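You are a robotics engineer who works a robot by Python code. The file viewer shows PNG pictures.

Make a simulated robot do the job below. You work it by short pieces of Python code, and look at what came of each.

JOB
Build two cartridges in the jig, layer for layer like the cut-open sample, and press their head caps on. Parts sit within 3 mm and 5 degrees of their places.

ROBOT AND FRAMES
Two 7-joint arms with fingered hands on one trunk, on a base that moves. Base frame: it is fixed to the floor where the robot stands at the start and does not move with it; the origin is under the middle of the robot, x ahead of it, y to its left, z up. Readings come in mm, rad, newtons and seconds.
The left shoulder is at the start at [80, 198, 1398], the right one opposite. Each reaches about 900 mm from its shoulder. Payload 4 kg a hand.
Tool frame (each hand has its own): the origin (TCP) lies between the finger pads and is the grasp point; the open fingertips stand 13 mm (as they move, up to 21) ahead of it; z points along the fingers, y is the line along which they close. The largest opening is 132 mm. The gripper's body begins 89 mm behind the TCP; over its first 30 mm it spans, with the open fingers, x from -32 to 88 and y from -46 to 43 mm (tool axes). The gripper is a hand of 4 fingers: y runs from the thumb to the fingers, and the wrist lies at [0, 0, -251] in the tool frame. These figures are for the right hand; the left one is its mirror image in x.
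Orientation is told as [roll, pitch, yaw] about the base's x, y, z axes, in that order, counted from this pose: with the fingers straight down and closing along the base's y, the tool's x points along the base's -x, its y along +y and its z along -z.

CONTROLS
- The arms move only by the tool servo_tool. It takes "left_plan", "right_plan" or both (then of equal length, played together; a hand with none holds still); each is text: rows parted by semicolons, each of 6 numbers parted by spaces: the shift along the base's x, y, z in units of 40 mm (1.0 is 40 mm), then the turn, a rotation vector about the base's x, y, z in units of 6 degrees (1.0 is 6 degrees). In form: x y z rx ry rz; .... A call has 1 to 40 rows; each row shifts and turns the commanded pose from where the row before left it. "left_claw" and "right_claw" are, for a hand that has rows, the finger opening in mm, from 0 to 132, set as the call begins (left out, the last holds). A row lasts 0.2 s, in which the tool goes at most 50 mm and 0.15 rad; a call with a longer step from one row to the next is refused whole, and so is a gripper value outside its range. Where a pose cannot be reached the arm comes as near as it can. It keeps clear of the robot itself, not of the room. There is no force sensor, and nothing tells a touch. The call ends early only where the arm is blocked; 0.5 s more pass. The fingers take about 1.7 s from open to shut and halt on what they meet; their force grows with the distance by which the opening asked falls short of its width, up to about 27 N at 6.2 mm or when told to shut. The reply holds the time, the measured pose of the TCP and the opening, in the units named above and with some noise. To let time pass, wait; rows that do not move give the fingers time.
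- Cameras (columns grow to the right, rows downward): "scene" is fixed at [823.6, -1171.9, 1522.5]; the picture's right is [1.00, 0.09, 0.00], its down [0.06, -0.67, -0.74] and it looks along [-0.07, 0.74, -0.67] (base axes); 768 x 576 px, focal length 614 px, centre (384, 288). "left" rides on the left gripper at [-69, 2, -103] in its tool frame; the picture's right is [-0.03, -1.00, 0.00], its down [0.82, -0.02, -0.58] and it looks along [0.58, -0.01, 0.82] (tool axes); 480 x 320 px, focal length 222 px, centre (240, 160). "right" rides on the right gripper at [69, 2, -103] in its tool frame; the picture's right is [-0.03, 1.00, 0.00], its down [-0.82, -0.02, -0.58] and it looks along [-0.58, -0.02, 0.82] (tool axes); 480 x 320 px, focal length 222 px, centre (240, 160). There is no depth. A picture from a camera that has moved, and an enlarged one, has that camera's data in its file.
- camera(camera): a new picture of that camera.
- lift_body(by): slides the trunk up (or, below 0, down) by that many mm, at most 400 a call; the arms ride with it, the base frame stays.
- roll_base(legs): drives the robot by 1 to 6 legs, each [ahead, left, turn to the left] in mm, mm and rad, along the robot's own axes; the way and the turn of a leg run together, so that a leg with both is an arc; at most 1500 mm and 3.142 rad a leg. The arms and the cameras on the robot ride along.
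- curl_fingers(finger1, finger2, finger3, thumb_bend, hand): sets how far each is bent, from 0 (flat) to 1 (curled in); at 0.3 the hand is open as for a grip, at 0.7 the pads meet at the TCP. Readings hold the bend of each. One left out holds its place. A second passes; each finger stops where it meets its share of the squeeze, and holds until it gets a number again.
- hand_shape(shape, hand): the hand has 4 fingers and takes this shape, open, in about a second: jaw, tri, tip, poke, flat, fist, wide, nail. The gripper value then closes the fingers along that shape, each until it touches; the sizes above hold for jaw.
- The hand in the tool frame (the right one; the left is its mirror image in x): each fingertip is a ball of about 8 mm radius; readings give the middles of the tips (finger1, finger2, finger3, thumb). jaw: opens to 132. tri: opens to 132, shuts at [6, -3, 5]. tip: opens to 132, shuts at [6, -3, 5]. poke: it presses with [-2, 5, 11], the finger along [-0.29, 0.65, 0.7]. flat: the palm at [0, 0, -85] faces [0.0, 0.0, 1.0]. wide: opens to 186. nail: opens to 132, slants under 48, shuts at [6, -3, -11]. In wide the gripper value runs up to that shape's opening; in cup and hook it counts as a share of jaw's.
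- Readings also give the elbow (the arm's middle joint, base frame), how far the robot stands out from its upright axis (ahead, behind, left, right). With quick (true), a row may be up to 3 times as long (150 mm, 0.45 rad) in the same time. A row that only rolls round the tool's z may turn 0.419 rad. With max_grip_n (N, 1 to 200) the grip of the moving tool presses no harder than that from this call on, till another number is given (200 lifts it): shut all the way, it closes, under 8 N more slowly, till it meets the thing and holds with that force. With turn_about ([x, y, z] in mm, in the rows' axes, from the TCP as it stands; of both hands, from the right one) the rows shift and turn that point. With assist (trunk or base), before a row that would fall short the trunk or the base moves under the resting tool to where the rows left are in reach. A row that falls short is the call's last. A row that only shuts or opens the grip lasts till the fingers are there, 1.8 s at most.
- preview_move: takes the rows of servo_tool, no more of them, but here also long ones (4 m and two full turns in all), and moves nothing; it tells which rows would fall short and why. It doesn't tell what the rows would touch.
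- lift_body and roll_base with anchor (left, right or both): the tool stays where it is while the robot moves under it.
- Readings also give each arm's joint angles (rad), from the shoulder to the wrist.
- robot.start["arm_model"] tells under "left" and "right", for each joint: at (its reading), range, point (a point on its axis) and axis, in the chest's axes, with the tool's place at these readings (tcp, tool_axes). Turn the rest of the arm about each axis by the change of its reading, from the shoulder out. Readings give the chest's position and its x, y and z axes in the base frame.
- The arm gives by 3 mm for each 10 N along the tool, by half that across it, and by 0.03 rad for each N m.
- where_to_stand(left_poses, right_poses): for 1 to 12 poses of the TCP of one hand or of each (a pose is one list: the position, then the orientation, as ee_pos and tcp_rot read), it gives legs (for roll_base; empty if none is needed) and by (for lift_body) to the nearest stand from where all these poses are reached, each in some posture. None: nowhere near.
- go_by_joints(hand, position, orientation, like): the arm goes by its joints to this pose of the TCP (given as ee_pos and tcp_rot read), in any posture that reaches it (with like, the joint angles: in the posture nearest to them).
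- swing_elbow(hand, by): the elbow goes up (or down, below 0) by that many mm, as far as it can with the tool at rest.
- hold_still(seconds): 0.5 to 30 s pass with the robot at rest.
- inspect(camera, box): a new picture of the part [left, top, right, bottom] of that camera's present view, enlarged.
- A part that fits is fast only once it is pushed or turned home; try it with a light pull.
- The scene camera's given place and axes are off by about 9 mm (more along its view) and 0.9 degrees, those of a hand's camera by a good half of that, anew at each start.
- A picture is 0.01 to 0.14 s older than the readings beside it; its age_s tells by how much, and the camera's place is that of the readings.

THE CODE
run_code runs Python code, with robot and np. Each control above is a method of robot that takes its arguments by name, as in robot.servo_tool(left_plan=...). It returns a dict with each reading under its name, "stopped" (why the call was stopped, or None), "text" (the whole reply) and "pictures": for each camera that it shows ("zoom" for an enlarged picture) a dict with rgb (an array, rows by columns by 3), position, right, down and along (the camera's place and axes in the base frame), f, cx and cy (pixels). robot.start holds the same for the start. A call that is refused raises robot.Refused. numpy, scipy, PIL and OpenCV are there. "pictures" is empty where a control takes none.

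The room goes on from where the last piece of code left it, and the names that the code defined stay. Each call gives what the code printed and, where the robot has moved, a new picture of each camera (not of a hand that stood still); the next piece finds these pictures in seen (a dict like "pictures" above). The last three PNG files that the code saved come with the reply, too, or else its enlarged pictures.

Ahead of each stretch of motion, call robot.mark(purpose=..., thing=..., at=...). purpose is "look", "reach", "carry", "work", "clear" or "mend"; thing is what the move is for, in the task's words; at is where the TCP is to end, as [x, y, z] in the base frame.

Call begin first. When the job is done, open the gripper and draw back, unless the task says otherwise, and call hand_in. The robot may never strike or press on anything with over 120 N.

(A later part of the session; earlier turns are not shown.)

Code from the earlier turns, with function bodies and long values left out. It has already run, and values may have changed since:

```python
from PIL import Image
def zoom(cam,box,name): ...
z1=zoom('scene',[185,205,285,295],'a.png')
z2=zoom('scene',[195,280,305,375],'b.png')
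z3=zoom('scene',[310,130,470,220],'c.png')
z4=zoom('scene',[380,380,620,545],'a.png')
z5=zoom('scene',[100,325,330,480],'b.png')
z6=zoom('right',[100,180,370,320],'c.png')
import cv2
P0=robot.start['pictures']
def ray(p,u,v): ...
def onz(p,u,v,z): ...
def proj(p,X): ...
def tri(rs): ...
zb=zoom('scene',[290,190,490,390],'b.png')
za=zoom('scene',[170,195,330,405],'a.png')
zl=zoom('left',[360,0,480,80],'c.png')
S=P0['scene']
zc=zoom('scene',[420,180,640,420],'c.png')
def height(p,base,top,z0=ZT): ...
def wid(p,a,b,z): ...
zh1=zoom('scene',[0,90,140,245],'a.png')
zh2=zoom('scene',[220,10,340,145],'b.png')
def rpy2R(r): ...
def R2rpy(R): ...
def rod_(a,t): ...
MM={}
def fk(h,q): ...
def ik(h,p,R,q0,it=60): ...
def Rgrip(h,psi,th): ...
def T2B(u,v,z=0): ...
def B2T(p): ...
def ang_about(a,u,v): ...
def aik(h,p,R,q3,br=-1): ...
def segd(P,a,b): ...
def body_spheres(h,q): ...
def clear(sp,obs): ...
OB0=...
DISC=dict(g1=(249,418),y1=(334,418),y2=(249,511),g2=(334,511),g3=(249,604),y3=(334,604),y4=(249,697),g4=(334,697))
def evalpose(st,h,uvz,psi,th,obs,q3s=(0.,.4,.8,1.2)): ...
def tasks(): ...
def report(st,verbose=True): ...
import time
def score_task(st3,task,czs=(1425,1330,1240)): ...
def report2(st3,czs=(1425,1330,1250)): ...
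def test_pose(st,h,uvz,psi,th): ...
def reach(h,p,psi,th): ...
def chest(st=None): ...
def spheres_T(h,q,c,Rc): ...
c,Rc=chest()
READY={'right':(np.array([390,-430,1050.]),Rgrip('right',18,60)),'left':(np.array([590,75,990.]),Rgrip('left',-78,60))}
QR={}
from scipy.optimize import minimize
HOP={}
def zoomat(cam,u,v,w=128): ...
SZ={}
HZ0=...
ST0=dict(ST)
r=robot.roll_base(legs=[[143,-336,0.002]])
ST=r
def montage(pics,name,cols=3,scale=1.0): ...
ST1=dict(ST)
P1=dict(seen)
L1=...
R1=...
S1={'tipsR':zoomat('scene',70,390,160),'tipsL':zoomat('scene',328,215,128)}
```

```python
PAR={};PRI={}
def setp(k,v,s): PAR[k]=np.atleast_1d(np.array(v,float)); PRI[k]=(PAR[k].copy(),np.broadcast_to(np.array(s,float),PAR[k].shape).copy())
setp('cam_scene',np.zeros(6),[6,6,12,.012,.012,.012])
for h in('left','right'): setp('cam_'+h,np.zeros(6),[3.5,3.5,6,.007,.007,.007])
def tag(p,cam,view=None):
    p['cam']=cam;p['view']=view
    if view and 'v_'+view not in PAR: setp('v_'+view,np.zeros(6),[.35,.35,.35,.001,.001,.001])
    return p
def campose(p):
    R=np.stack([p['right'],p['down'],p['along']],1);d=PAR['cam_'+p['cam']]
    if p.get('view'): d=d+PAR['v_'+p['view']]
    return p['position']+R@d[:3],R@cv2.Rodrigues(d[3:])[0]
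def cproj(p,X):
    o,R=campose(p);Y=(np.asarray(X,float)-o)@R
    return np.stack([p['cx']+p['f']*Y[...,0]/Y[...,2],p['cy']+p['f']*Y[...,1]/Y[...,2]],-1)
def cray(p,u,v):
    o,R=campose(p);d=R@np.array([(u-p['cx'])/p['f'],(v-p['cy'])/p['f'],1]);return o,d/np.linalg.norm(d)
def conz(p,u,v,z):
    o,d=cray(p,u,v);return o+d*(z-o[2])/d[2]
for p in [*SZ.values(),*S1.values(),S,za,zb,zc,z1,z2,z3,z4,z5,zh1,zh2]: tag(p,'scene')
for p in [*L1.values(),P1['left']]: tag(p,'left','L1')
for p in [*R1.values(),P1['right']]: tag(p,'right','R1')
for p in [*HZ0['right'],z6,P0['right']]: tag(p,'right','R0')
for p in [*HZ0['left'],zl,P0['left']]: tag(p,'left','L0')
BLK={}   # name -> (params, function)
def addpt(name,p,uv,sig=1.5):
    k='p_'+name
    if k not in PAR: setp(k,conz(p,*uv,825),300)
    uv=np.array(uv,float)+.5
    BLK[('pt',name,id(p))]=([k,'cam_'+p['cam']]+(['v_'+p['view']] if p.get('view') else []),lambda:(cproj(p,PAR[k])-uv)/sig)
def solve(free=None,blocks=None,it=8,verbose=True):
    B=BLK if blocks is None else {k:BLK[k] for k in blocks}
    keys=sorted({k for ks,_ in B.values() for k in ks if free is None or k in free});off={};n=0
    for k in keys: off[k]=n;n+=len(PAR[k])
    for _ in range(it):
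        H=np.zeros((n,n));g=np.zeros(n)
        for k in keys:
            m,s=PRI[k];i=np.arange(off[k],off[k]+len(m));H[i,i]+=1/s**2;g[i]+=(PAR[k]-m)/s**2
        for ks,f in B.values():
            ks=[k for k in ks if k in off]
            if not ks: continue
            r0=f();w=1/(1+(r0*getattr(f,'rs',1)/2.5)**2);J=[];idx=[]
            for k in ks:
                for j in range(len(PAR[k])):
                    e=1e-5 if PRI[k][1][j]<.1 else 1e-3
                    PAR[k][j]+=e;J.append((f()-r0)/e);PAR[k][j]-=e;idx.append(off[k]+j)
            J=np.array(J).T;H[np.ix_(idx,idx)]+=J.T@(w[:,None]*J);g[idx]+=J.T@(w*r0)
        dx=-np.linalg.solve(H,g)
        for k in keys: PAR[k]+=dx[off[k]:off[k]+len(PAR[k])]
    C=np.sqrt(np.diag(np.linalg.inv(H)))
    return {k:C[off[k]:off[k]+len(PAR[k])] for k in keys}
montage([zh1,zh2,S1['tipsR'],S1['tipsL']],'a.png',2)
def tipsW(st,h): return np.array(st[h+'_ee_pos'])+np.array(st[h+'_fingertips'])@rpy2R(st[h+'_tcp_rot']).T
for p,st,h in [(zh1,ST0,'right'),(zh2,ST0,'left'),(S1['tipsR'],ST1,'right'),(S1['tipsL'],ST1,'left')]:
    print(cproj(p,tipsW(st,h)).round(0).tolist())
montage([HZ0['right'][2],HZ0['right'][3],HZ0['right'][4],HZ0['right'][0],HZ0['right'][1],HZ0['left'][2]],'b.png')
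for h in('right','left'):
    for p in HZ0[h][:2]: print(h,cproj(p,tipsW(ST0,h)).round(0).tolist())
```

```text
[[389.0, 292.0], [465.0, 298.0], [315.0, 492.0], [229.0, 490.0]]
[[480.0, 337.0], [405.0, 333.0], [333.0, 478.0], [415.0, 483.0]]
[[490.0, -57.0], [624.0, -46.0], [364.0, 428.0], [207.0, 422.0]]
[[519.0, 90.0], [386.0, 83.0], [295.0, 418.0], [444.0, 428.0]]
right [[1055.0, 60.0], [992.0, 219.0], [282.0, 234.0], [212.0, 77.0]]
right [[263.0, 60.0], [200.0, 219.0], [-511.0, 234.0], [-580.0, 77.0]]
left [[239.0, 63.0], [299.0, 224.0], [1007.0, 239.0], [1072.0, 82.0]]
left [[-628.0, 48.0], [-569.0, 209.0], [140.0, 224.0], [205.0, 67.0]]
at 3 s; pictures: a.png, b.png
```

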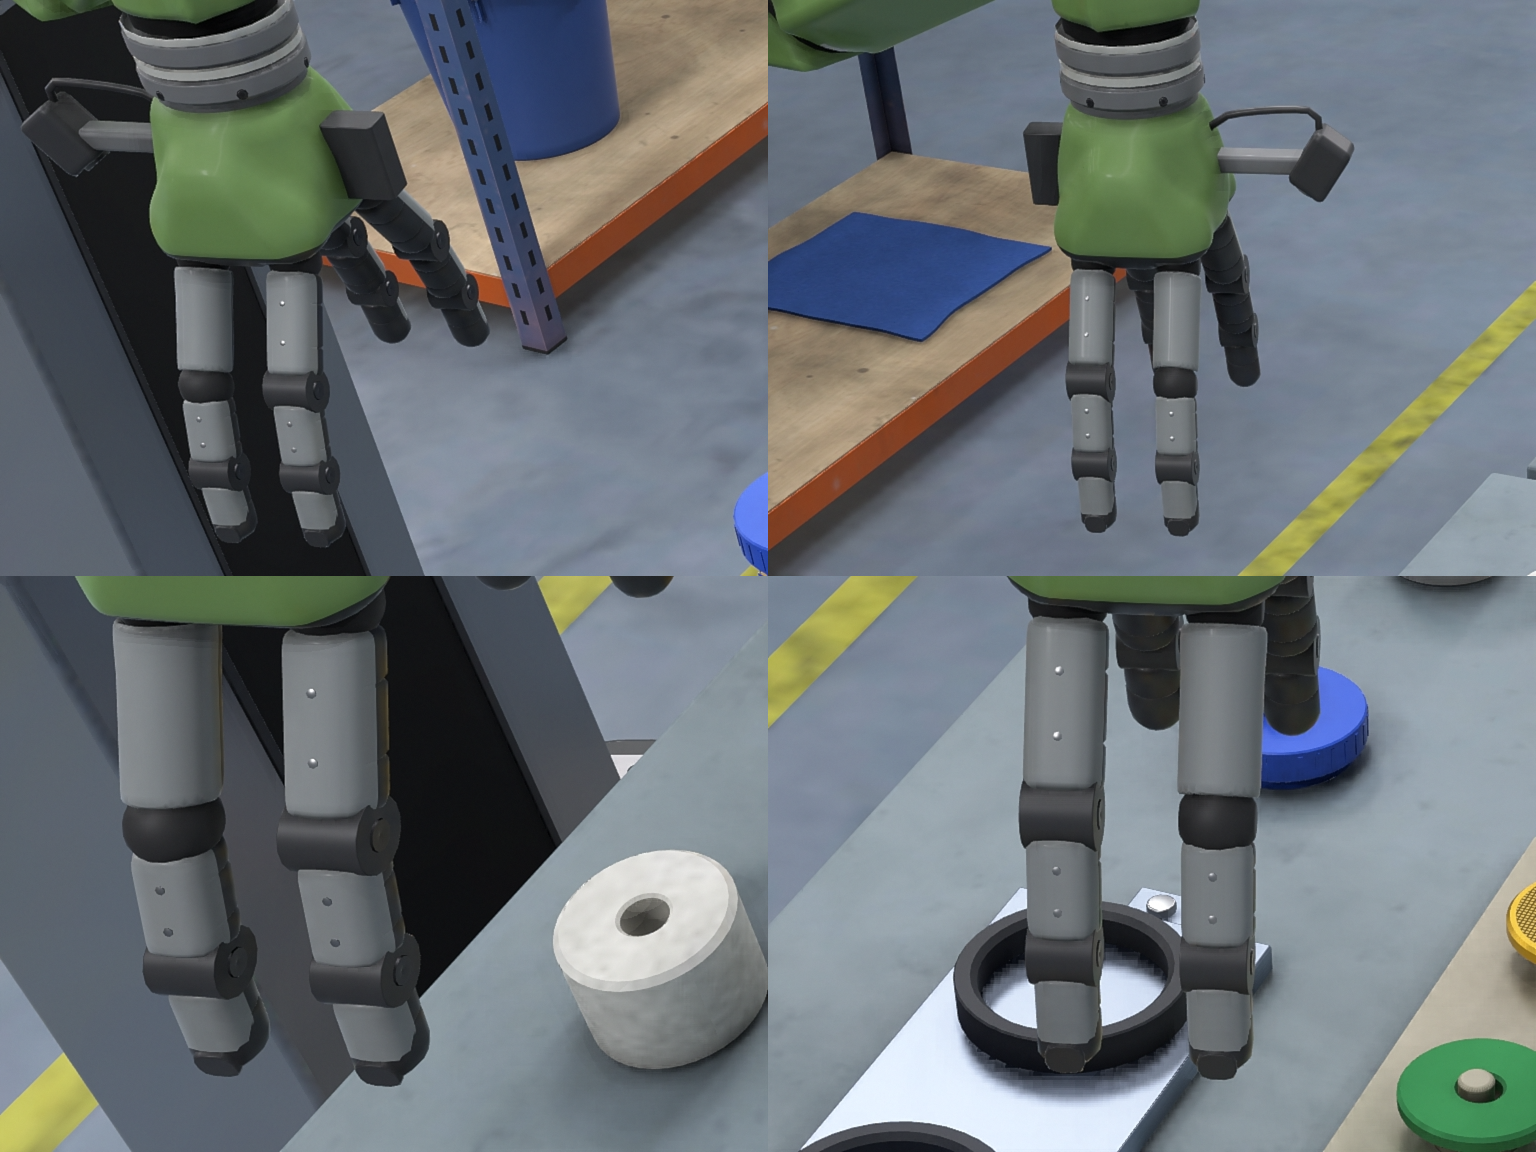

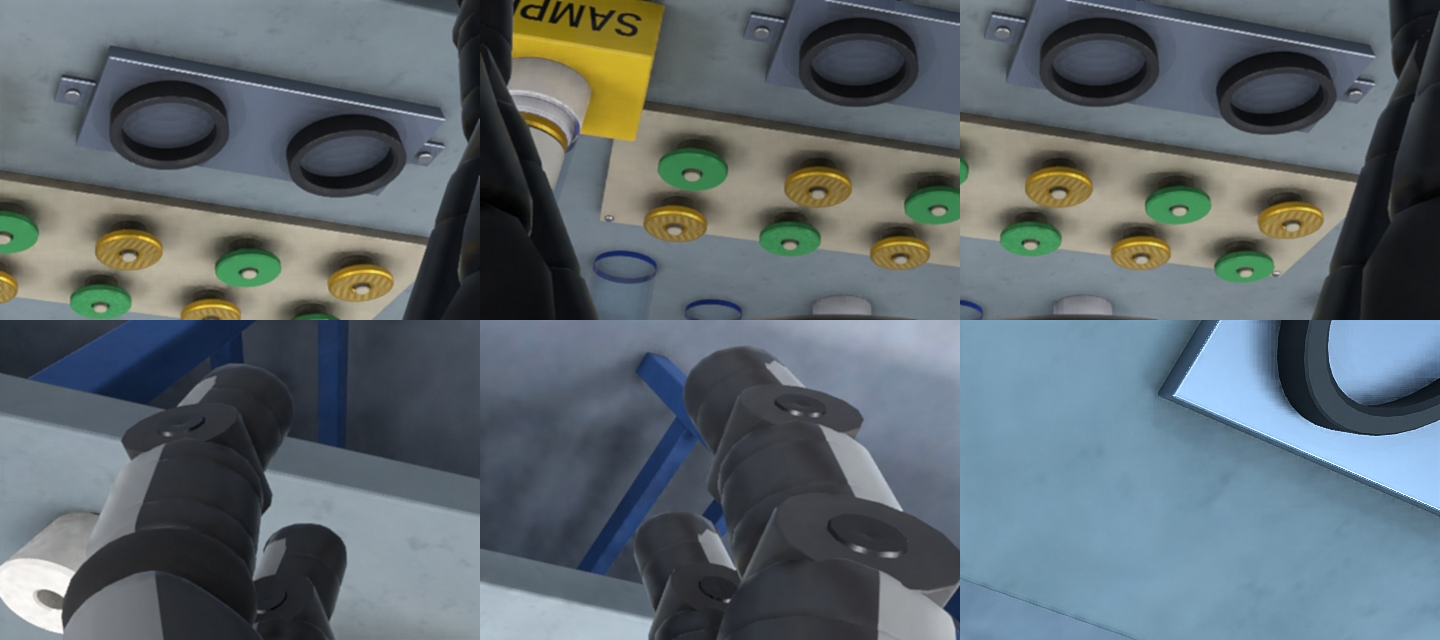

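```python
def addfix(name,p,X,uv,sig):
    X=np.array(X,float);uv=np.array(uv,float)+.5
    BLK[('fix',name,id(p))]=(['cam_'+p['cam']]+(['v_'+p['view']] if p.get('view') else []),lambda:(cproj(p,X)-uv)/sig)
for p,st,h,obs,sg in [(zh1,ST0,'right',{0:(392,325),1:(470,328),2:(323,521),3:(236,518)},3),(zh2,ST0,'left',{0:(476,370),3:(414,514),2:(331,510)},3),(S1['tipsR'],ST1,'right',{2:(392,469),3:(231,461)},5),(S1['tipsL'],ST1,'left',{0:(524,127),1:(386,122),2:(299,461),3:(451,469)},5),
    (HZ0['right'][0],ST0,'right',{3:(246,90),2:(308,243)},5),(HZ0['right'][1],ST0,'right',{0:(255,72),1:(194,233)},5),(HZ0['left'][0],ST0,'left',{0:(232,78),1:(297,255)},5),(HZ0['left'][1],ST0,'left',{3:(255,82),2:(178,252)},5)]:
    W=tipsW(st,h)
    for i,uv in obs.items(): addfix('tip%d'%i,p,W[i],uv,sg)
for n,p,uv in [('pegy2',SZ['y2'],(386,272)),('pegg3',SZ['y2'],(510,78)),('pegg2',SZ['y2'],(673,347)),('pegg1',SZ['y2'],(246,491)),('pegy1',SZ['g1'],(688,358)),
  ('ts1',SZ['g1'],(191,429)),('tc1',SZ['g1'],(153,450)),('bxFLt',SZ['g1'],(110,305)),('bxFLb',SZ['g1'],(126,411)),('jc1t',SZ['g1'],(119,163)),('jc1b',SZ['g1'],(123,186)),('js1',SZ['jig1'],(283,449)),('tab1',SZ['jig1'],(301,489)),('tab2',SZ['jig1'],(232,469)),
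  ('pegy2',L1['y2'],(241,159)),('pegg1',L1['g1'],(237,143)),('ts1',L1['g1'],(307,289)),('js1',L1['jig1'],(407,195)),('jc1t',L1['jig1'],(428,66)),('jc1b',L1['jig1'],(429,48)),('tab1',L1['jig1'],(451,168)),('tab2',L1['jig1'],(421,228)),('bxFLt',L1['box'],(277,71)),('bxFLb',L1['box'],(231,11)),
  ('js2',S1['tipsL'],(393,327)),('js1',R1['jig'],(392,26)),('pegg1',R1['jig'],(459,289)),
  ('js1',HZ0['right'][2],(73,97)),('js2',HZ0['right'][2],(425,157)),('pegy2',HZ0['right'][2],(129,257)),('pegg3',HZ0['right'][2],(249,273)),('pegg1',HZ0['right'][3],(211,175)),('pegy1',HZ0['right'][3],(194,230)),('pegg2',HZ0['right'][3],(310,245)),('bxFLt',HZ0['right'][3],(156,140)),
  ('w1hole',S1['tipsR'],(645,338)),('w1hole',R1['white1'],(250,178)),('cap1k',R1['cap1'],(234,211)),
  ('bxFRt',z5,(510,218)),('bxFRb',z5,(523,271)),('bxNRt',z5,(331,159)),('bxNRb',z5,(348,216)),('bxFRt',R1['box'],(142,271)),('bxFRb',R1['box'],(116,205)),('bxNRt',R1['box'],(277,59)),('bxNRb',R1['box'],(234,5)),('cap1k',z4,(133,395))]:
    addpt(n,p,uv)
for n,uv in dict(pegy4=(413,95),pegg4=(537,122),pegy3=(491,207),ts2=(410,527),ts3=(395,65),ts4=(613,113)).items(): addpt(n,zb,uv,1.)
for n,uv in dict(pegy4=(332,226),pegg4=(286,272),pegy3=(181,259),ts4=(316,274)).items(): addpt(n,HZ0['right'][4],uv)
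addpt('ts2',HZ0['right'][3],(129,218))
def same_z(name,ns,sig=.2):
    ks=['p_'+n for n in ns]
    BLK[('z',name)]=(ks,lambda:(lambda z:(z-z.mean())/sig)(np.array([PAR[k][2] for k in ks])))
same_z('peg',['peg'+k for k in DISC]);same_z('ts',['ts1','ts2','ts3','ts4']);same_z('js',['js1','js2']);same_z('tab',['tab1','tab2']);same_z('bt',['bxFLt','bxFRt','bxNRt']);same_z('bb',['bxFLb','bxFRb','bxNRb','jc1b'],.5)
sd=solve(it=15)
for k in PAR: print(k,PAR[k] if k[0]=='p' else (PAR[k]*[1,1,1,1e3,1e3,1e3]),sd.get(k,0)*(1 if k[0]=='p' else np.array([1,1,1,1e3,1e3,1e3])))
print([(k[:2],f().round(1).tolist()) for k,(_,f) in BLK.items() if np.abs(f()).max()>2])
```

```text
cam_scene [-6.85 -0.35 -4.67  9.34  5.22  7.85] [2.17 1.87 1.46 1.76 2.16 1.64]
cam_left [-3.23 -3.89  8.27  4.14 -2.65 -1.56] [1.02 0.84 0.65 3.79 4.74 3.32]
cam_right [-2.53 -2.98 -5.65 -7.9  -3.12 -3.82] [0.69 0.65 0.74 2.13 2.19 1.82]
v_L1 [-0.02  0.02  0.13  0.   -0.05 -0.12] [0.34 0.34 0.34 0.98 0.98 0.99]
v_R1 [-0.21  0.01  0.03 -0.18 -0.35 -0.2 ] [0.33 0.33 0.34 0.94 0.92 0.95]
v_R0 [ 0.19 -0.04 -0.05  0.02  0.28  0.12] [0.33 0.33 0.34 0.93 0.92 0.95]
v_L0 [-0.01 -0.06 -0.1   0.08 -0.01  0.09] [0.34 0.34 0.34 0.99 0.99 0.99]
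p_pegy2 [ 711.79 -408.03  848.32] [0.54 0.73 0.82]
p_pegg3 [ 738.34 -318.1   848.3 ] [0.7  1.08 0.83]
p_pegg2 [ 793.06 -432.28  848.3 ] [0.73 1.01 0.84]
p_pegg1 [ 685.03 -497.59  848.31] [0.55 0.7  0.81]
p_pegy1 [ 766.49 -520.99  848.32] [0.71 0.91 0.84]
p_ts1 [ 639.83 -538.73  829.59] [0.59 0.77 0.92]
p_tc1 [ 631.94 -548.73  831.86] [ 58.26 197.29 218.37]
p_bxFLt [ 618.76 -524.65  858.97] [0.54 0.7  0.74]
p_bxFLb [ 619.09 -525.32  820.83] [0.59 0.79 0.9 ]
p_jc1t [ 601.55 -440.88  829.66] [0.6  0.78 0.95]
p_jc1b [ 602.3  -441.8   821.36] [0.6 0.8 0.9]
p_js1 [ 555.98 -440.4   826.43] [0.57 0.77 0.79]
p_tab1 [ 563.7  -452.82  823.32] [0.62 0.82 0.93]
p_tab2 [ 542.15 -446.36  823.37] [0.65 0.85 0.93]
p_js2 [ 625.5  -206.16  826.41] [0.73 1.14 0.82]
p_w1hole [ 434.61 -686.11  860.53] [0.57 0.62 0.96]
p_cap1k [ 827.53 -788.23  848.91] [1.04 0.88 1.31]
p_bxFRt [ 585.47 -638.71  858.89] [0.69 0.72 0.76]
p_bxFRb [ 585.59 -637.95  821.25] [0.72 0.77 0.93]
p_bxNRt [ 500.78 -613.83  858.9 ] [0.61 0.7  0.76]
p_bxNRb [ 501.02 -613.32  821.19] [0.65 0.76 0.94]
p_pegy4 [ 764.87 -229.76  848.26] [0.87 1.3  0.83]
p_pegg4 [ 846.15 -253.04  848.27] [0.93 1.37 0.84]
p_pegy3 [ 819.65 -342.31  848.3 ] [0.86 1.22 0.84]
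p_ts2 [ 786.91 -581.93  829.57] [0.84 1.02 0.95]
p_ts3 [ 748.91 -170.36  829.58] [0.95 1.87 0.95]
p_ts4 [ 897.11 -213.62  829.58] [1.04 1.61 0.95]
[(('pt', 'pegg1'), [-173.4, -35.3])]
at 3 s; pictures: none, as the robot has not moved
```

```python
from scipy.spatial import ConvexHull
from scipy.ndimage import map_coordinates,gaussian_filter1d
del BLK[('pt','pegg1',id(R1['jig']))]
setp('ZT',[821],5)
setp('t_disc',[25,5,1.2],[1,1.5,.7])      # r, thickness, chamfer
setp('t_white',[25,38,1.5],[1,4,.7]);setp('t_orange',[25,36,1.5],[1,4,.7]);setp('t_black',[25,58,1.5],[1,4,.7])
setp('t_ring',[37,12],[2,3]);setp('t_base',[29.5,20,26.5,29,2],[2,3,2,3,.7]);setp('t_rod',[5.7,200,2.5],[1,15,1])
setp('t_tube',[29.5,175,3],[1,10,1]);setp('t_cap',[29.5,8,19,.7],[1,3,3,.4]);setp('t_knob',[8,19,30,2],[1,3,4,.7])
def profile(t):
    if t in('disc','white','orange','black'):
        r,h,c=PAR['t_'+t]; return [(r-c,0),(r,c),(r,h-c),(r-c,h)]
    if t=='ring': r,h=PAR['t_ring']; return [(r,0),(r,h)]
    if t=='base': r,h,r2,h2,c=PAR['t_base']; return [(r-.5,0),(r,.5),(r,h-.5),(r2,h2-c),(r2-.3*c,h2-.3*c),(r2-c,h2)]
    if t=='rod': r,h,c=PAR['t_rod']; return [(r,45),(r,h-c),(r-.3*c,h-.3*c),(r-c,h)]
    if t=='tubeb': r,h,b=PAR['t_tube']; return [(r,0),(r,b)]
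    if t=='tubet': r,h,b=PAR['t_tube']; return [(r,h-b),(r,h)]
    if t=='cap': r,a,b,c=PAR['t_cap']; return [(r-c,a),(r,a+c),(r,b-c),(r-c,b)]
    if t=='knob': r,a,b,c=PAR['t_knob']; return [(r,a),(r,b-c),(r-.3*c,b-.3*c),(r-c,b)]
TK=lambda t:'t_tube' if t[:4]=='tube' else 't_'+t
def pts3(o,t,ci,an):
    pr=np.array(profile(t));P=PAR['o_'+o];r=pr[ci,0];z=pr[ci,1]
    X=np.stack([P[0]+r*np.cos(an),P[1]+r*np.sin(an),P[2]+z],-1)
    if len(P)>3: X[:,0]+=P[3]*z;X[:,1]+=P[4]*z;X[:,2]-=r*(P[3]*np.cos(an)+P[4]*np.sin(an))
    return X
def outline(p,o,t,n=70):
    nc=len(profile(t));ci=np.repeat(np.arange(nc),120);an=np.tile(np.arange(120)*np.pi/60,nc)
    U=cproj(p,pts3(o,t,ci,an));v=ConvexHull(U).vertices;w=np.roll(v,-1);E=U[w]-U[v];L=np.linalg.norm(E,axis=1);cs=np.r_[0,np.cumsum(L)]
    s=(np.arange(n)+.5)/n*cs[-1];i=np.searchsorted(cs,s)-1;f=(s-cs[i])/L[i];N=np.stack([E[i,1],-E[i,0]],1)/L[i,None]
    return ci[v[i]],an[v[i]],ci[w[i]],an[w[i]],f,U[v[i]]+E[i]*f[:,None],N
DET={}
def addsil(p,o,t,wmm=2.,sig=1.,keep=None,thr=6,n=70):
    c1,a1,c2,a2,f,U,N=outline(p,o,t,n)
    dist=(PAR['o_'+o][:3]+[0,0,profile(t)[-1][1]]-campose(p)[0])@campose(p)[1][:,2];w=max(3,wmm*p['f']/dist)
    s=np.arange(-w-2,w+2.01,.25);G=U[:,None]+N[:,None]*s[None,:,None]-.5;T=np.stack([-N[:,1],N[:,0]],1)
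    im=p['rgb'].astype(np.float32);V=0
    for k in(-1.5,0,1.5):
        Gk=G+T[:,None]*k;V=V+np.stack([map_coordinates(im[...,c_],[Gk[...,1],Gk[...,0]],order=1,mode='nearest') for c_ in range(3)],-1)/3
    g=np.linalg.norm(gaussian_filter1d(V,3,axis=1,order=1),axis=-1)*4
    H_,W_=im.shape[:2];ok=np.zeros(len(U),bool);d=np.zeros(len(U))
    for i in range(len(U)):
        if not(w<U[i,0]<W_-w and w<U[i,1]<H_-w): continue
        gi=g[i];pk=[j for j in range(8,len(s)-8) if gi[j]>=gi[j-1] and gi[j]>gi[j+1] and gi[j]>max(thr,.45*gi[8:-8].max())]
        if pk: ok[i]=True;d[i]=s[pk[-1]]
    if keep is not None: ok&=keep(U,N,c1,c2)
    if t=='rod': ok&=~((c1==0)&(c2==0))
    M=(U+N*d[:,None])[ok];c1,a1,c2,a2,f,N=[x[ok] for x in(c1,a1,c2,a2,f,N)]
    key=('sil',o,t,id(p));DET[key]=(p,M)
    if ok.sum()<6: BLK.pop(key,None);return key
    sg=sig*max(1,.12*p['f']/dist)*2
    def fn(): return ((cproj(p,pts3(o,t,c1,a1)*(1-f[:,None])+pts3(o,t,c2,a2)*f[:,None])-M)*N).sum(1)/sg
    fn.rs=4
    BLK[key]=(['o_'+o,TK(t),'cam_'+p['cam']]+(['v_'+p['view']] if p.get('view') else []),fn);return key
def overlay(p,extra=()):
    im=p['rgb'].copy()
    for key,(q,M) in DET.items():
        if q is p:
            for m in M: cv2.circle(im,(int(m[0]),int(m[1])),2,(255,0,0),-1)
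            U=outline(p,key[1],key[2],200)[5]
            for u in U: 
                if 0<=u[0]<im.shape[1] and 0<=u[1]<im.shape[0]: im[int(u[1]),int(u[0])]=(0,255,255)
    for X in extra:
        u=cproj(p,X);cv2.drawMarker(im,(int(u[0]),int(u[1])),(255,0,255),cv2.MARKER_CROSS,12,1)
    return im
def onplane(name,os_,key,sig=.15):
    ks=['o_'+o for o in os_]
    BLK[('pl',name)]=(ks+[key],lambda:(np.array([PAR[k][2] for k in ks])-PAR[key][0])/sig)
setp('ZD',[840],5);setp('ZJ',[829.5],5)
OBJ={}
def newobj(o,t,xyz): setp('o_'+o,xyz,[30,30,30]);OBJ[o]=t
for k in DISC: newobj(k,'disc',[*PAR['p_peg'+k][:2],840])
for o,t,p,uv,dz in [('white1','white',z5,(114,283),38),('white2','white',z3,(321,156),38),('pink','orange',z3,(527,196),36),('orange1','orange',z4,(280,168),36),('orange2','orange',zc,(331,29),36),('black1','black',z4,(606,323),58),('black2','black',z4,(580,117),58),('cap1','cap',z4,(133,395),29),('cap2','cap',z3,(190,331),29),('base1','base',z5,(636,377),29),('base2','base',zc,(386,250),29),('tube1','tube',zc,(244,492),1.5),('tube2','tube',zc,(411,417),1.5)]:
    X=conz(p,*uv,821+dz);newobj(o,t,[X[0],X[1],821])
X=conz(zb,79,236,841.5);newobj('jig1','ring',[*X[:2],829.5]);X=conz(zb,168,125,841.5);newobj('jig2','ring',[*X[:2],829.5])
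onplane('disc',list(DISC),'ZD');onplane('tab',[o for o in OBJ if OBJ[o] not in('disc','ring')],'ZT');onplane('jig',['jig1','jig2'],'ZJ')
BLK[('zt',)]=(['ZT','p_jc1b','p_bxFLb'],lambda:np.array([PAR['p_jc1b'][2]-PAR['ZT'][0],PAR['p_bxFLb'][2]-PAR['ZT'][0]])/.6)
SIL=[(SZ[k],k,'disc') for k in DISC]+[(SZ[o],o,OBJ[o]) for o in('white1','white2','orange1','orange2','black1','black2','cap1','cap2','base1','base2','jig1','jig2')]
SIL+=[(SZ['tube1'],'tube1','tubeb'),(SZ['tube1t'],'tube1','tubet'),(SZ['tube2'],'tube2','tubeb'),(SZ['tube2t'],'tube2','tubet'),(SZ['base1t'],'base1','rod'),(SZ['base2t'],'base2','rod')]
SIL+=[(L1['y2'],'y2','disc'),(L1['g1'],'g1','disc'),(L1['g3'],'g3','disc'),(L1['jig1'],'jig1','ring'),(L1['jig2'],'jig2','ring'),(R1['white1'],'white1','white'),(R1['base1'],'base1','base'),(R1['cap1'],'cap1','cap'),(R1['or1'],'orange1','orange'),(R1['or1'],'tube1','tubeb'),(R1['or1'],'base1','rod'),(HZ0['right'][2],'jig1','ring'),(HZ0['right'][2],'jig2','ring')]
t0=time.time()
for w in(4,2.5,1.5):
    for p,o,t in SIL: addsil(p,o,t,w*(2.5 if t in('rod','tubet') and w>3 else 1))
    sd=solve(it=5)
print(time.time()-t0)
def show(pref):
    for k in PAR:
        if k.startswith(pref):
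            m=np.array([1,1,1,1e3,1e3,1e3]) if k[:3]=='cam' or k[:2]=='v_' else 1
            print(k,PAR[k]*m,sd.get(k,0)*m)
show(('cam','t_','Z','o_'))
ov=[overlay(p) for p in {id(p):p for p,_,_ in SIL}.values()]
def crop(p,o,t,m=20):
    U=outline(p,o,t)[5];im=overlay(p);l,tp=np.maximum(U.min(0)-m,0).astype(int);r,b=(U.max(0)+m).astype(int);im=im[tp:b,l:r]
    s=300/max(im.shape[:2]);return cv2.resize(im,None,fx=s,fy=s,interpolation=cv2.INTER_AREA)
montage([crop(*x) for x in SIL[:20]],'a.png',5);montage([crop(*x) for x in SIL[20:]],'b.png',5)
```

```text
5.3748085498809814
cam_scene [-5.86  0.52 -3.5  10.24  3.92  8.61] [1.07 0.8  1.07 0.71 0.9  0.77]
cam_left [-3.6  -4.62  9.36  1.47  1.22  2.7 ] [0.67 0.58 0.51 2.31 2.25 1.6 ]
cam_right [-2.51 -2.53 -6.65 -7.25 -4.23 -4.1 ] [0.52 0.54 0.54 1.13 1.23 1.3 ]
ZT [821.57] [0.61]
t_disc [24.9   5.59  0.94] [0.05 0.65 0.35]
t_white [24.89 39.24  1.58] [0.07 0.56 0.33]
t_orange [24.88 39.09  1.22] [0.08 0.5  0.35]
t_black [24.91 58.92  1.44] [0.07 1.31 0.66]
t_ring [36.84 12.09] [0.08 0.22]
t_base [28.96 21.64 25.89 29.21  2.02] [0.08 0.43 0.4  0.5  0.69]
t_rod [  6.03 204.91   2.31] [0.05 0.71 0.86]
t_tube [ 28.98 178.32   4.95] [0.08 0.33 0.17]
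t_cap [29.04  5.59 17.59  0.79] [0.09 0.37 0.37 0.32]
t_knob [ 8. 19. 30.  2.] 0
ZD [841.02] [0.58]
ZJ [831.34] [0.5]
o_g1 [ 684.87 -498.18  841.01] [0.4  0.47 0.58]
o_y1 [ 766.26 -522.36  841.02] [0.48 0.55 0.6 ]
o_y2 [ 711.3  -409.02  841.03] [0.4  0.51 0.58]
o_g2 [ 792.73 -433.19  841.02] [0.48 0.6  0.6 ]
o_g3 [ 739.29 -319.12  841.02] [0.43 0.61 0.6 ]
o_y3 [ 819.48 -343.05  841.02] [0.5  0.68 0.6 ]
o_y4 [ 764.54 -229.64  841.02] [0.48 0.74 0.6 ]
o_g4 [ 845.97 -253.82  841.02] [0.53 0.77 0.6 ]
o_white1 [ 434.63 -686.7   821.63] [0.44 0.46 0.62]
o_white2 [695.87  31.05 821.57] [0.63 1.35 0.63]
o_pink [791.35   8.69 821.57] [30.   30.    0.63]
o_orange1 [ 882.95 -689.29  821.54] [0.68 0.66 0.63]
o_orange2 [ 971.   -126.93  821.57] [0.7  1.25 0.63]
o_black1 [ 999.26 -762.5   821.57] [0.89 0.84 0.63]
o_black2 [1001.5  -668.52  821.58] [0.83 0.92 0.63]
o_cap1 [ 827.49 -788.76  821.56] [0.7  0.61 0.63]
o_cap2 [ 652.42 -105.77  821.58] [0.52 1.14 0.63]
o_base1 [ 653.02 -708.5   821.46] [0.49 0.49 0.61]
o_base2 [ 992.42 -390.38  821.57] [0.68 0.92 0.63]
o_tube1 [ 892.96 -591.01  821.65] [0.63 0.69 0.63]
o_tube2 [1000.21 -520.71  821.59] [0.73 0.83 0.63]
o_jig1 [ 573.5  -381.7   831.34] [0.35 0.47 0.49]
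o_jig2 [ 607.66 -266.7   831.35] [0.39 0.57 0.5 ]
at 3 s; pictures: a.png, b.png
```

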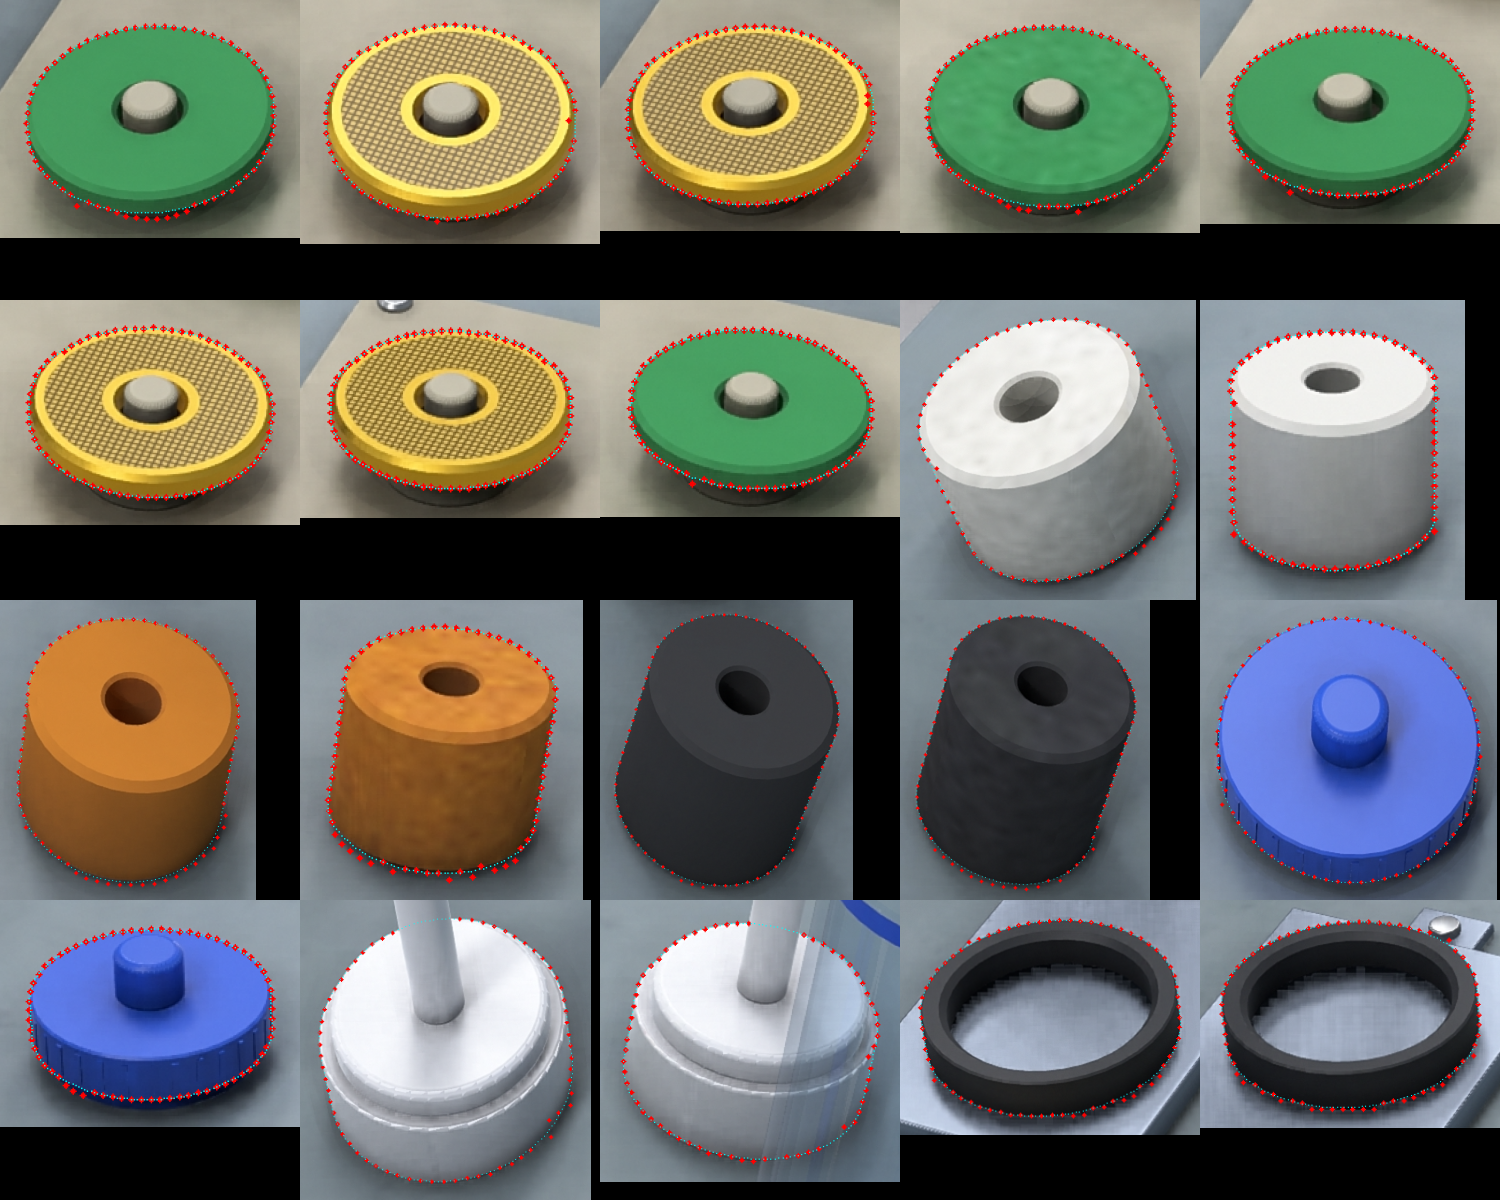

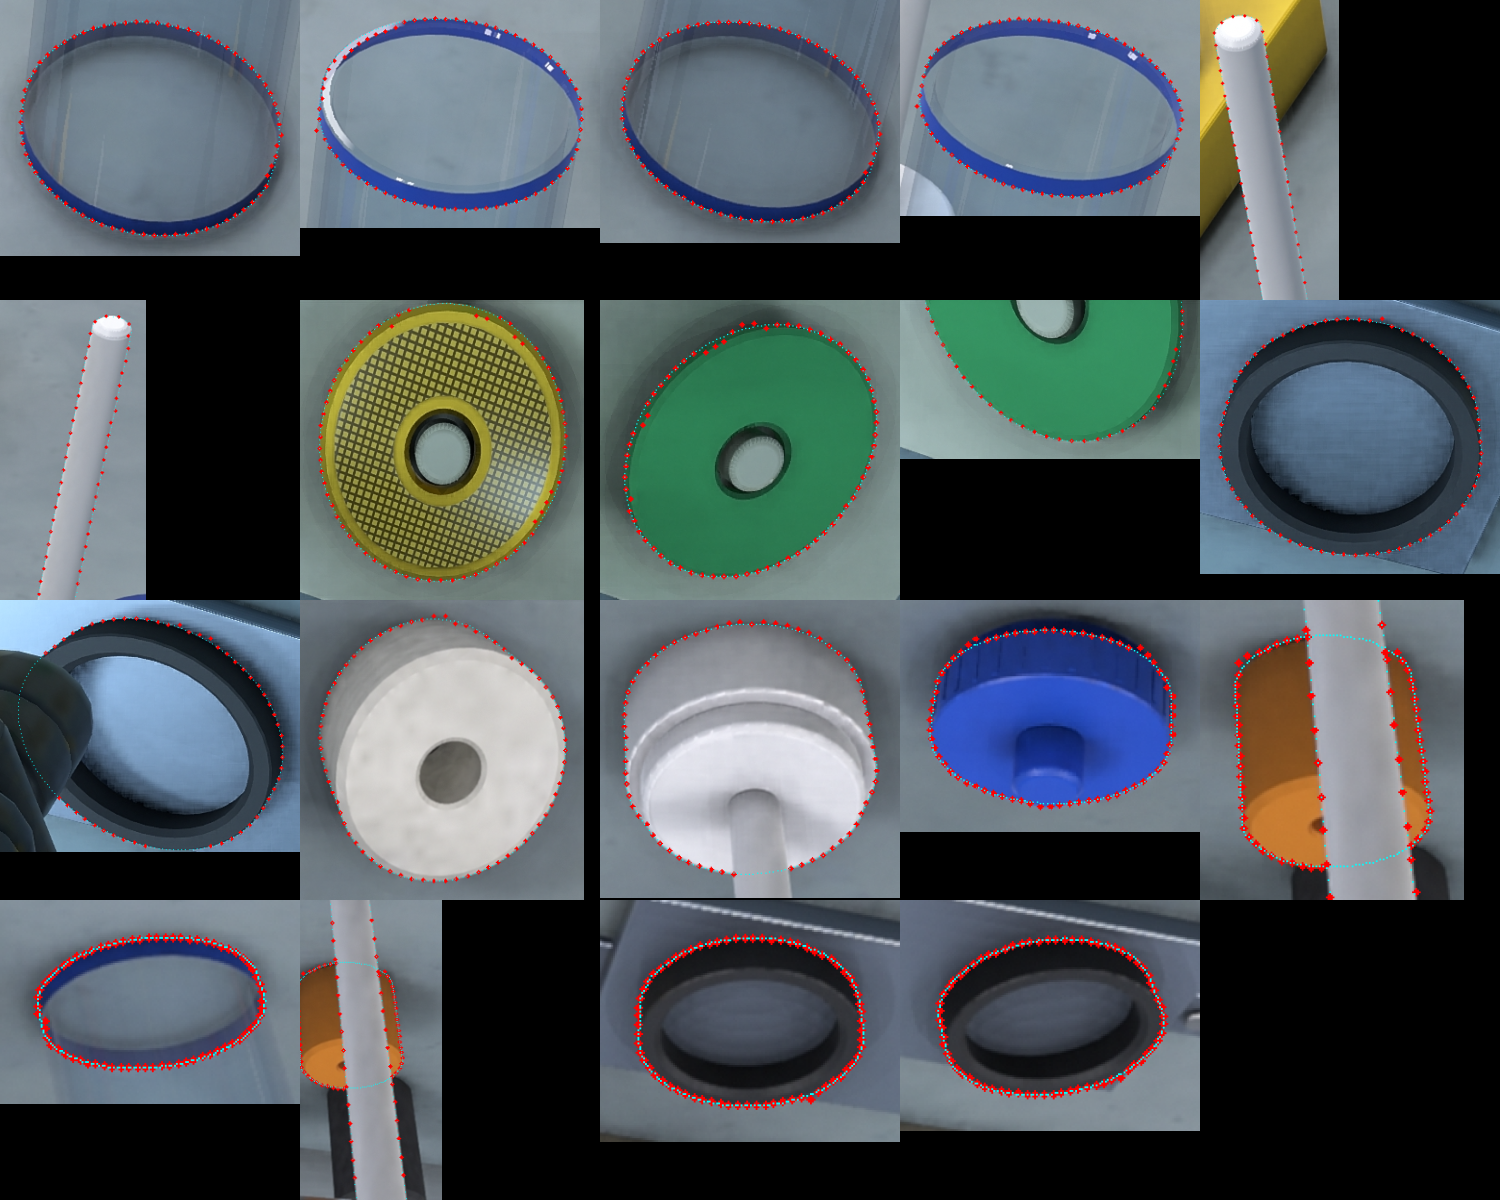

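```python
ZT=PAR['ZT'][0]
X=conz(z2,362,392,PAR['p_bxFLt'][2]);newobj('sample','base',[*X[:2],PAR['p_bxFLt'][2]]);PRI['o_sample'][1][2]=.5
X,_=tri([cray(z1,288,83),(np.array([*X[:2],0]),np.array([0,0,1.]))]);print('sample knob',X)
ctr=(PAR['p_bxFLt']+PAR['p_bxNRt'])/2;print(ctr);PAR['o_sample'][:2]=ctr[:2]
zs=zoomat('scene',238,285,200);tag(zs,'scene')
im=zs['rgb'].copy()
for hgt,r in [(0,29),(22,29),(29.5,25),(35.3,25),(74.5,25),(80.3,25),(119.5,25),(125.3,25),(184.5,25),(190.3,25),(200,29),(212,29)]:
    a=np.radians(np.arange(-110,-60,2));U=cproj(zs,np.stack([ctr[0]+r*np.cos(a),ctr[1]+r*np.sin(a),0*a+ctr[2]+hgt],1))
    for u in U: im[int(u[1]),int(u[0])]=(255,0,0)
Image.fromarray(cv2.resize(im[:,220:560],None,fx=2,fy=2,interpolation=cv2.INTER_CUBIC)).save('a.png')
for k in OB0:
    u,v,_=B2T(PAR['o_'+k][:3]); OB0[k]=(u,v,OB0[k][2],OB0[k][3]+(12 if k!='sample' else 14))
OB0['base1']=(*OB0['base1'][:2],8,1027);OB0['base1f']=(*OB0['base1'][:2],29,852)
OB0['base2']=(*OB0['base2'][:2],8,1027);OB0['base2f']=(*OB0['base2'][:2],29,852)
print({k:np.round(v).tolist() for k,v in OB0.items()})
def PIN(h): return np.array([-18. if h=='right' else 18.,0,8])
def tcp_for(h,X,psi,th=60,pin=None):
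    R=Rgrip(h,psi,th);return np.array(X,float)-R@(PIN(h) if pin is None else pin),R
c,Rc=chest()
B1=PAR['o_base1'].copy()
for h,X,psi in [('right',B1+[-45,-30,205],30),('right',B1+[-55,-15,205],15),('left',PAR['o_y2']+[0,110,110],-65),('left',PAR['o_y2']+[0,200,130],-45)]:
    p,R=tcp_for(h,X,psi)
    q=aik(h,Rc.T@(p-c),Rc.T@R,.5);q0=np.array(ST[h+'_joint angles']);print(h,p,q)
    P=np.array([Rc@fk(h,q0+(q-q0)*t)[0]+c for t in np.linspace(0,1,9)]);print(P.round().tolist(),segd(P,P[0],P[-1]).max(),[int(clear(spheres_T(h,q0+(q-q0)*t,c,Rc),OB0)[0]) for t in np.linspace(0,1,9)])
```

```text
sample knob [ 559.96 -570.87 1086.46]
[ 559.77 -569.43  859.42]
{'sample': [146.0, 313.0, 31.0, 1084.0], 'white1': [59.0, 165.0, 26.0, 858.0], 'base1': [274.0, 206.0, 8.0, 1027.0], 'cap1': [464.0, 178.0, 30.0, 855.0], 'orange1': [490.0, 289.0, 26.0, 858.0], 'black1': [622.0, 251.0, 26.0, 880.0], 'black2': [598.0, 342.0, 26.0, 880.0], 'tube1': [472.0, 386.0, 30.0, 999.0], 'tube2': [555.0, 483.0, 30.0, 999.0], 'base2': [511.0, 606.0, 8.0, 1027.0], 'orange2': [416.0, 853.0, 26.0, 858.0], 'pink': [206.0, 933.0, 26.0, 858.0], 'white2': [108.0, 928.0, 26.0, 858.0], 'cap2': [105.0, 784.0, 30.0, 855.0], 'base1f': [274.0, 206.0, 29.0, 852.0], 'base2f': [511.0, 606.0, 29.0, 852.0]}
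right [ 609.81 -737.46 1046.05] [ 1.02 -0.14  0.5   1.61  1.81 -2.15  1.11]
[[440.0, -740.0, 988.0], [397.0, -874.0, 1013.0], [399.0, -980.0, 1095.0], [448.0, -1029.0, 1199.0], [529.0, -1010.0, 1280.0], [613.0, -939.0, 1305.0], [668.0, -846.0, 1262.0], [669.0, -768.0, 1164.0], [611.0, -738.0, 1047.0]] 367.8341708441569 [119, 160, 161, 163, 165, 168, 171, 109, 49]
right [ 600.02 -722.96 1046.05] [ 0.98 -0.37  0.5   1.86  1.54 -1.83  1.11]
[[440.0, -740.0, 988.0], [387.0, -864.0, 1013.0], [375.0, -962.0, 1094.0], [410.0, -1007.0, 1197.0], [482.0, -992.0, 1278.0], [567.0, -930.0, 1303.0], [632.0, -845.0, 1261.0], [648.0, -768.0, 1164.0], [601.0, -723.0, 1047.0]] 369.3233090655438 [119, 161, 162, 164, 166, 169, 172, 109, 52]
left [ 712.18 -300.89  970.62] [ 0.09 -0.06  0.5   1.26  1.47 -1.61  0.76]
[[670.0, -402.0, 988.0], [771.0, -286.0, 997.0], [851.0, -202.0, 1055.0], [902.0, -169.0, 1130.0], [920.0, -188.0, 1189.0], [910.0, -239.0, 1202.0], [871.0, -294.0, 1160.0], [804.0, -321.0, 1074.0], [713.0, -301.0, 971.0]] 321.4453860728483 [113, 182, 173, 197, 206, 187, 165, 169, 141]
left [ 712.77 -210.48  990.62] [ 0.24 -0.23  0.5   1.52  1.34 -1.48  0.91]
[[670.0, -402.0, 988.0], [769.0, -271.0, 998.0], [839.0, -169.0, 1058.0], [878.0, -116.0, 1139.0], [889.0, -116.0, 1203.0], [879.0, -154.0, 1222.0], [849.0, -201.0, 1183.0], [796.0, -226.0, 1097.0], [713.0, -211.0, 991.0]] 291.16156481212937 [113, 180, 202, 246, 237, 226, 215, 207, 133]
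at 3 s; pictures: a.png
```

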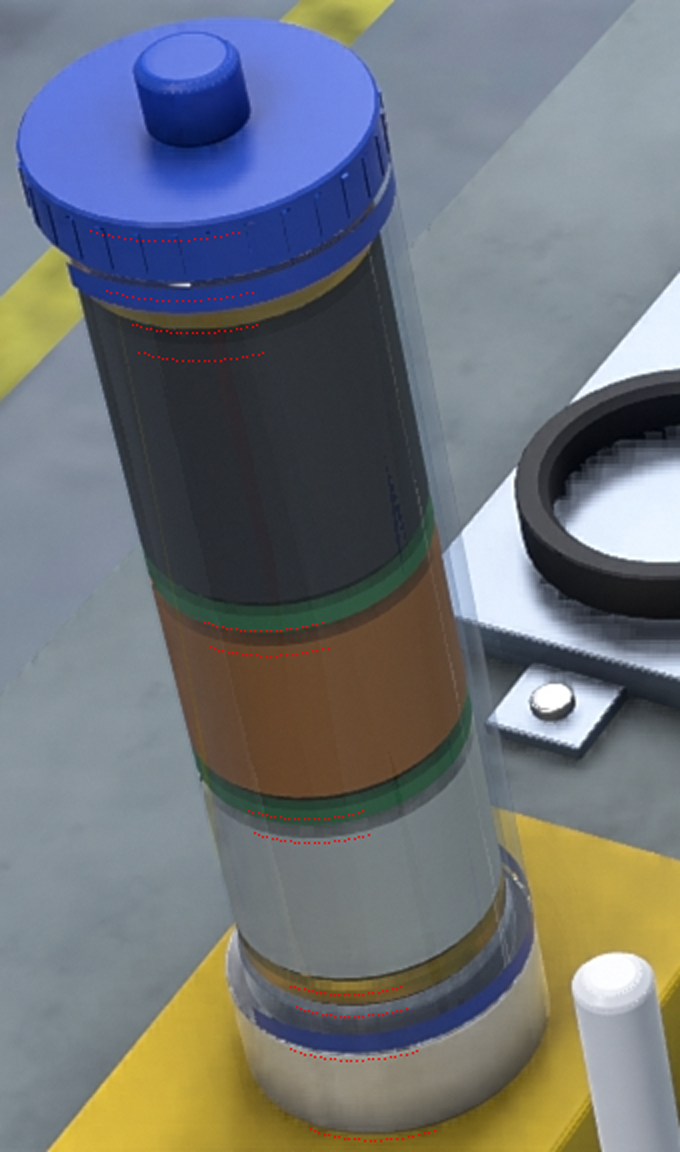

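```python
GOAL={'right':tcp_for('right',B1+[-45,-22,205],25),'left':tcp_for('left',PAR['o_y2']+[0,150,110],-62)}
for h in ('left','right'):
    q0=np.array(ST[h+'_joint angles']); pe=Rc.T@(GOAL[h][0]-c); rg=MM[h]['rg'];qe=aik(h,pe,Rc.T@GOAL[h][1],.5)
    def path(q): return np.array([fk(h,q0+(q-q0)*t)[0] for t in np.linspace(0,1,9)])
    def cost(q):
        P=path(q); dev=segd(P,P[0],P[-1]).max(); sink=min(P[0,2],P[-1,2])-P[:,2].min()
        L=np.linalg.norm(np.diff(P,axis=0),axis=1).sum()+np.linalg.norm(P[-1]-pe)
        cl=min(clear(spheres_T(h,q0+(q-q0)*t,c,Rc),OB0)[0] for t in(.4,.6,.8,1))
        return L+150*(np.linalg.norm((q-q0)[:4])+np.linalg.norm((q-qe)[:4]))+100*(np.linalg.norm((q-q0)[4:])+np.linalg.norm((q-qe)[4:]))+5*max(0,dev-165)+5*max(0,sink-10)+5*max(0,-400-P[-1,2])+8*max(0,85-cl)
    b=[(a+.15,b_-.15) for a,b_ in rg]; b[5]=(-2.3,-.7);b[4]=(1.,2.2);b[1]=(-.65,1)
    r=minimize(cost,np.clip(q0+(qe-q0)*.72,*np.array(b).T),bounds=b,method='Powell',options=dict(maxiter=12)); q=r.x; HOP[h]=q
    print(h,q,qe,r.fun,segd(path(q),path(q)[0],path(q)[-1]).max())
    for t in np.linspace(0,1,9):
        qq=q0+(q-q0)*t; sp=spheres_T(h,qq,c,Rc); print('  ',(Rc@fk(h,qq)[0]+c).round(0),fk(h,qq)[1][:,2],fk(h,qq)[2][3].round(),clear(sp,OB0))
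    print(fk(h,q)[1])
```

```text
left [ 0.01 -0.26  0.38  1.3   2.   -0.7   0.06] [ 0.18 -0.08  0.5   1.28  1.5  -1.65  0.76] 1345.602944489379 158.77512411331278
   [ 670. -402.  988.] [ 0. -0. -1.] [ 270.   85. -251.] (np.float64(113.59856768875989), 'sample')
   [ 732. -309.  964.] [ 0.25  0.21 -0.94] [ 257.  109. -269.] (np.float64(169.35645828124353), 'sample')
   [ 786. -233.  964.] [ 0.48  0.36 -0.8 ] [ 240.  131. -284.] (np.float64(144.18059149553872), 'cap2')
   [ 828. -182.  980.] [ 0.69  0.41 -0.6 ] [ 220.  150. -297.] (np.float64(161.91422317304435), 'orange2')
   [ 854. -159. 1001.] [ 0.85  0.36 -0.38] [ 198.  167. -307.] (np.float64(148.9253688249075), 'orange2')
   [ 860. -163. 1018.] [ 0.96  0.21 -0.19] [ 173.  180. -315.] (np.float64(160.78296065898581), 'cap2')
   [ 846. -189. 1025.] [ 1.   -0.02 -0.06] [ 147.  190. -321.] (np.float64(132.7033166949749), 'cap2')
   [ 808. -228. 1018.] [ 0.96 -0.28  0.01] [ 120.  196. -324.] (np.float64(110.89614682409095), 'cap2')
   [ 746. -271.  997.] [ 0.84 -0.54  0.02] [  92.  199. -325.] (np.float64(101.99151439264153), 'cap2')
[[-0.07  0.54  0.84]
 [-0.15  0.83 -0.54]
 [-0.99 -0.17  0.02]]
right [ 1.45 -0.65  0.57  1.57  2.13 -0.9   0.73] [ 1.   -0.22  0.5   1.7   1.71 -2.03  1.11] 1549.4311761114031 164.9999842801618
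   [ 440. -740.  988.] [ 0. -0. -1.] [  82. -200. -267.] (np.float64(119.33633951336196), 'white1')
   [ 377. -830.  976.] [-0.18 -0.29 -0.94] [  75. -193. -274.] (np.float64(122.35936709952085), 'white1')
   [ 331. -910.  989.] [-0.27 -0.56 -0.78] [  70. -185. -280.] (np.float64(177.49273499527357), 'sample')
   [ 309. -974. 1017.] [-0.27 -0.78 -0.56] [  65. -176. -286.] (np.float64(188.84125823099959), 'sample')
   [  311. -1016.  1049.] [-0.17 -0.93 -0.32] [  63. -165. -291.] (np.float64(201.3274829124352), 'sample')
   [  334. -1031.  1076.] [ 0.02 -0.99 -0.11] [  61. -154. -295.] (np.float64(209.45811449048654), 'white1')
   [  370. -1020.  1091.] [ 0.26 -0.96  0.05] [  62. -142. -299.] (np.float64(195.6576564285832), 'white1')
   [ 409. -981. 1091.] [ 0.52 -0.84  0.14] [  64. -130. -302.] (np.float64(184.8975214135501), 'white1')
   [ 443. -920. 1073.] [ 0.74 -0.65  0.17] [  69. -117. -304.] (np.float64(177.08126926823562), 'white1')
[[-0.55 -0.38  0.74]
 [-0.45 -0.61 -0.65]
 [ 0.7  -0.7   0.17]]
at 3 s; pictures: none, as the robot has not moved
```

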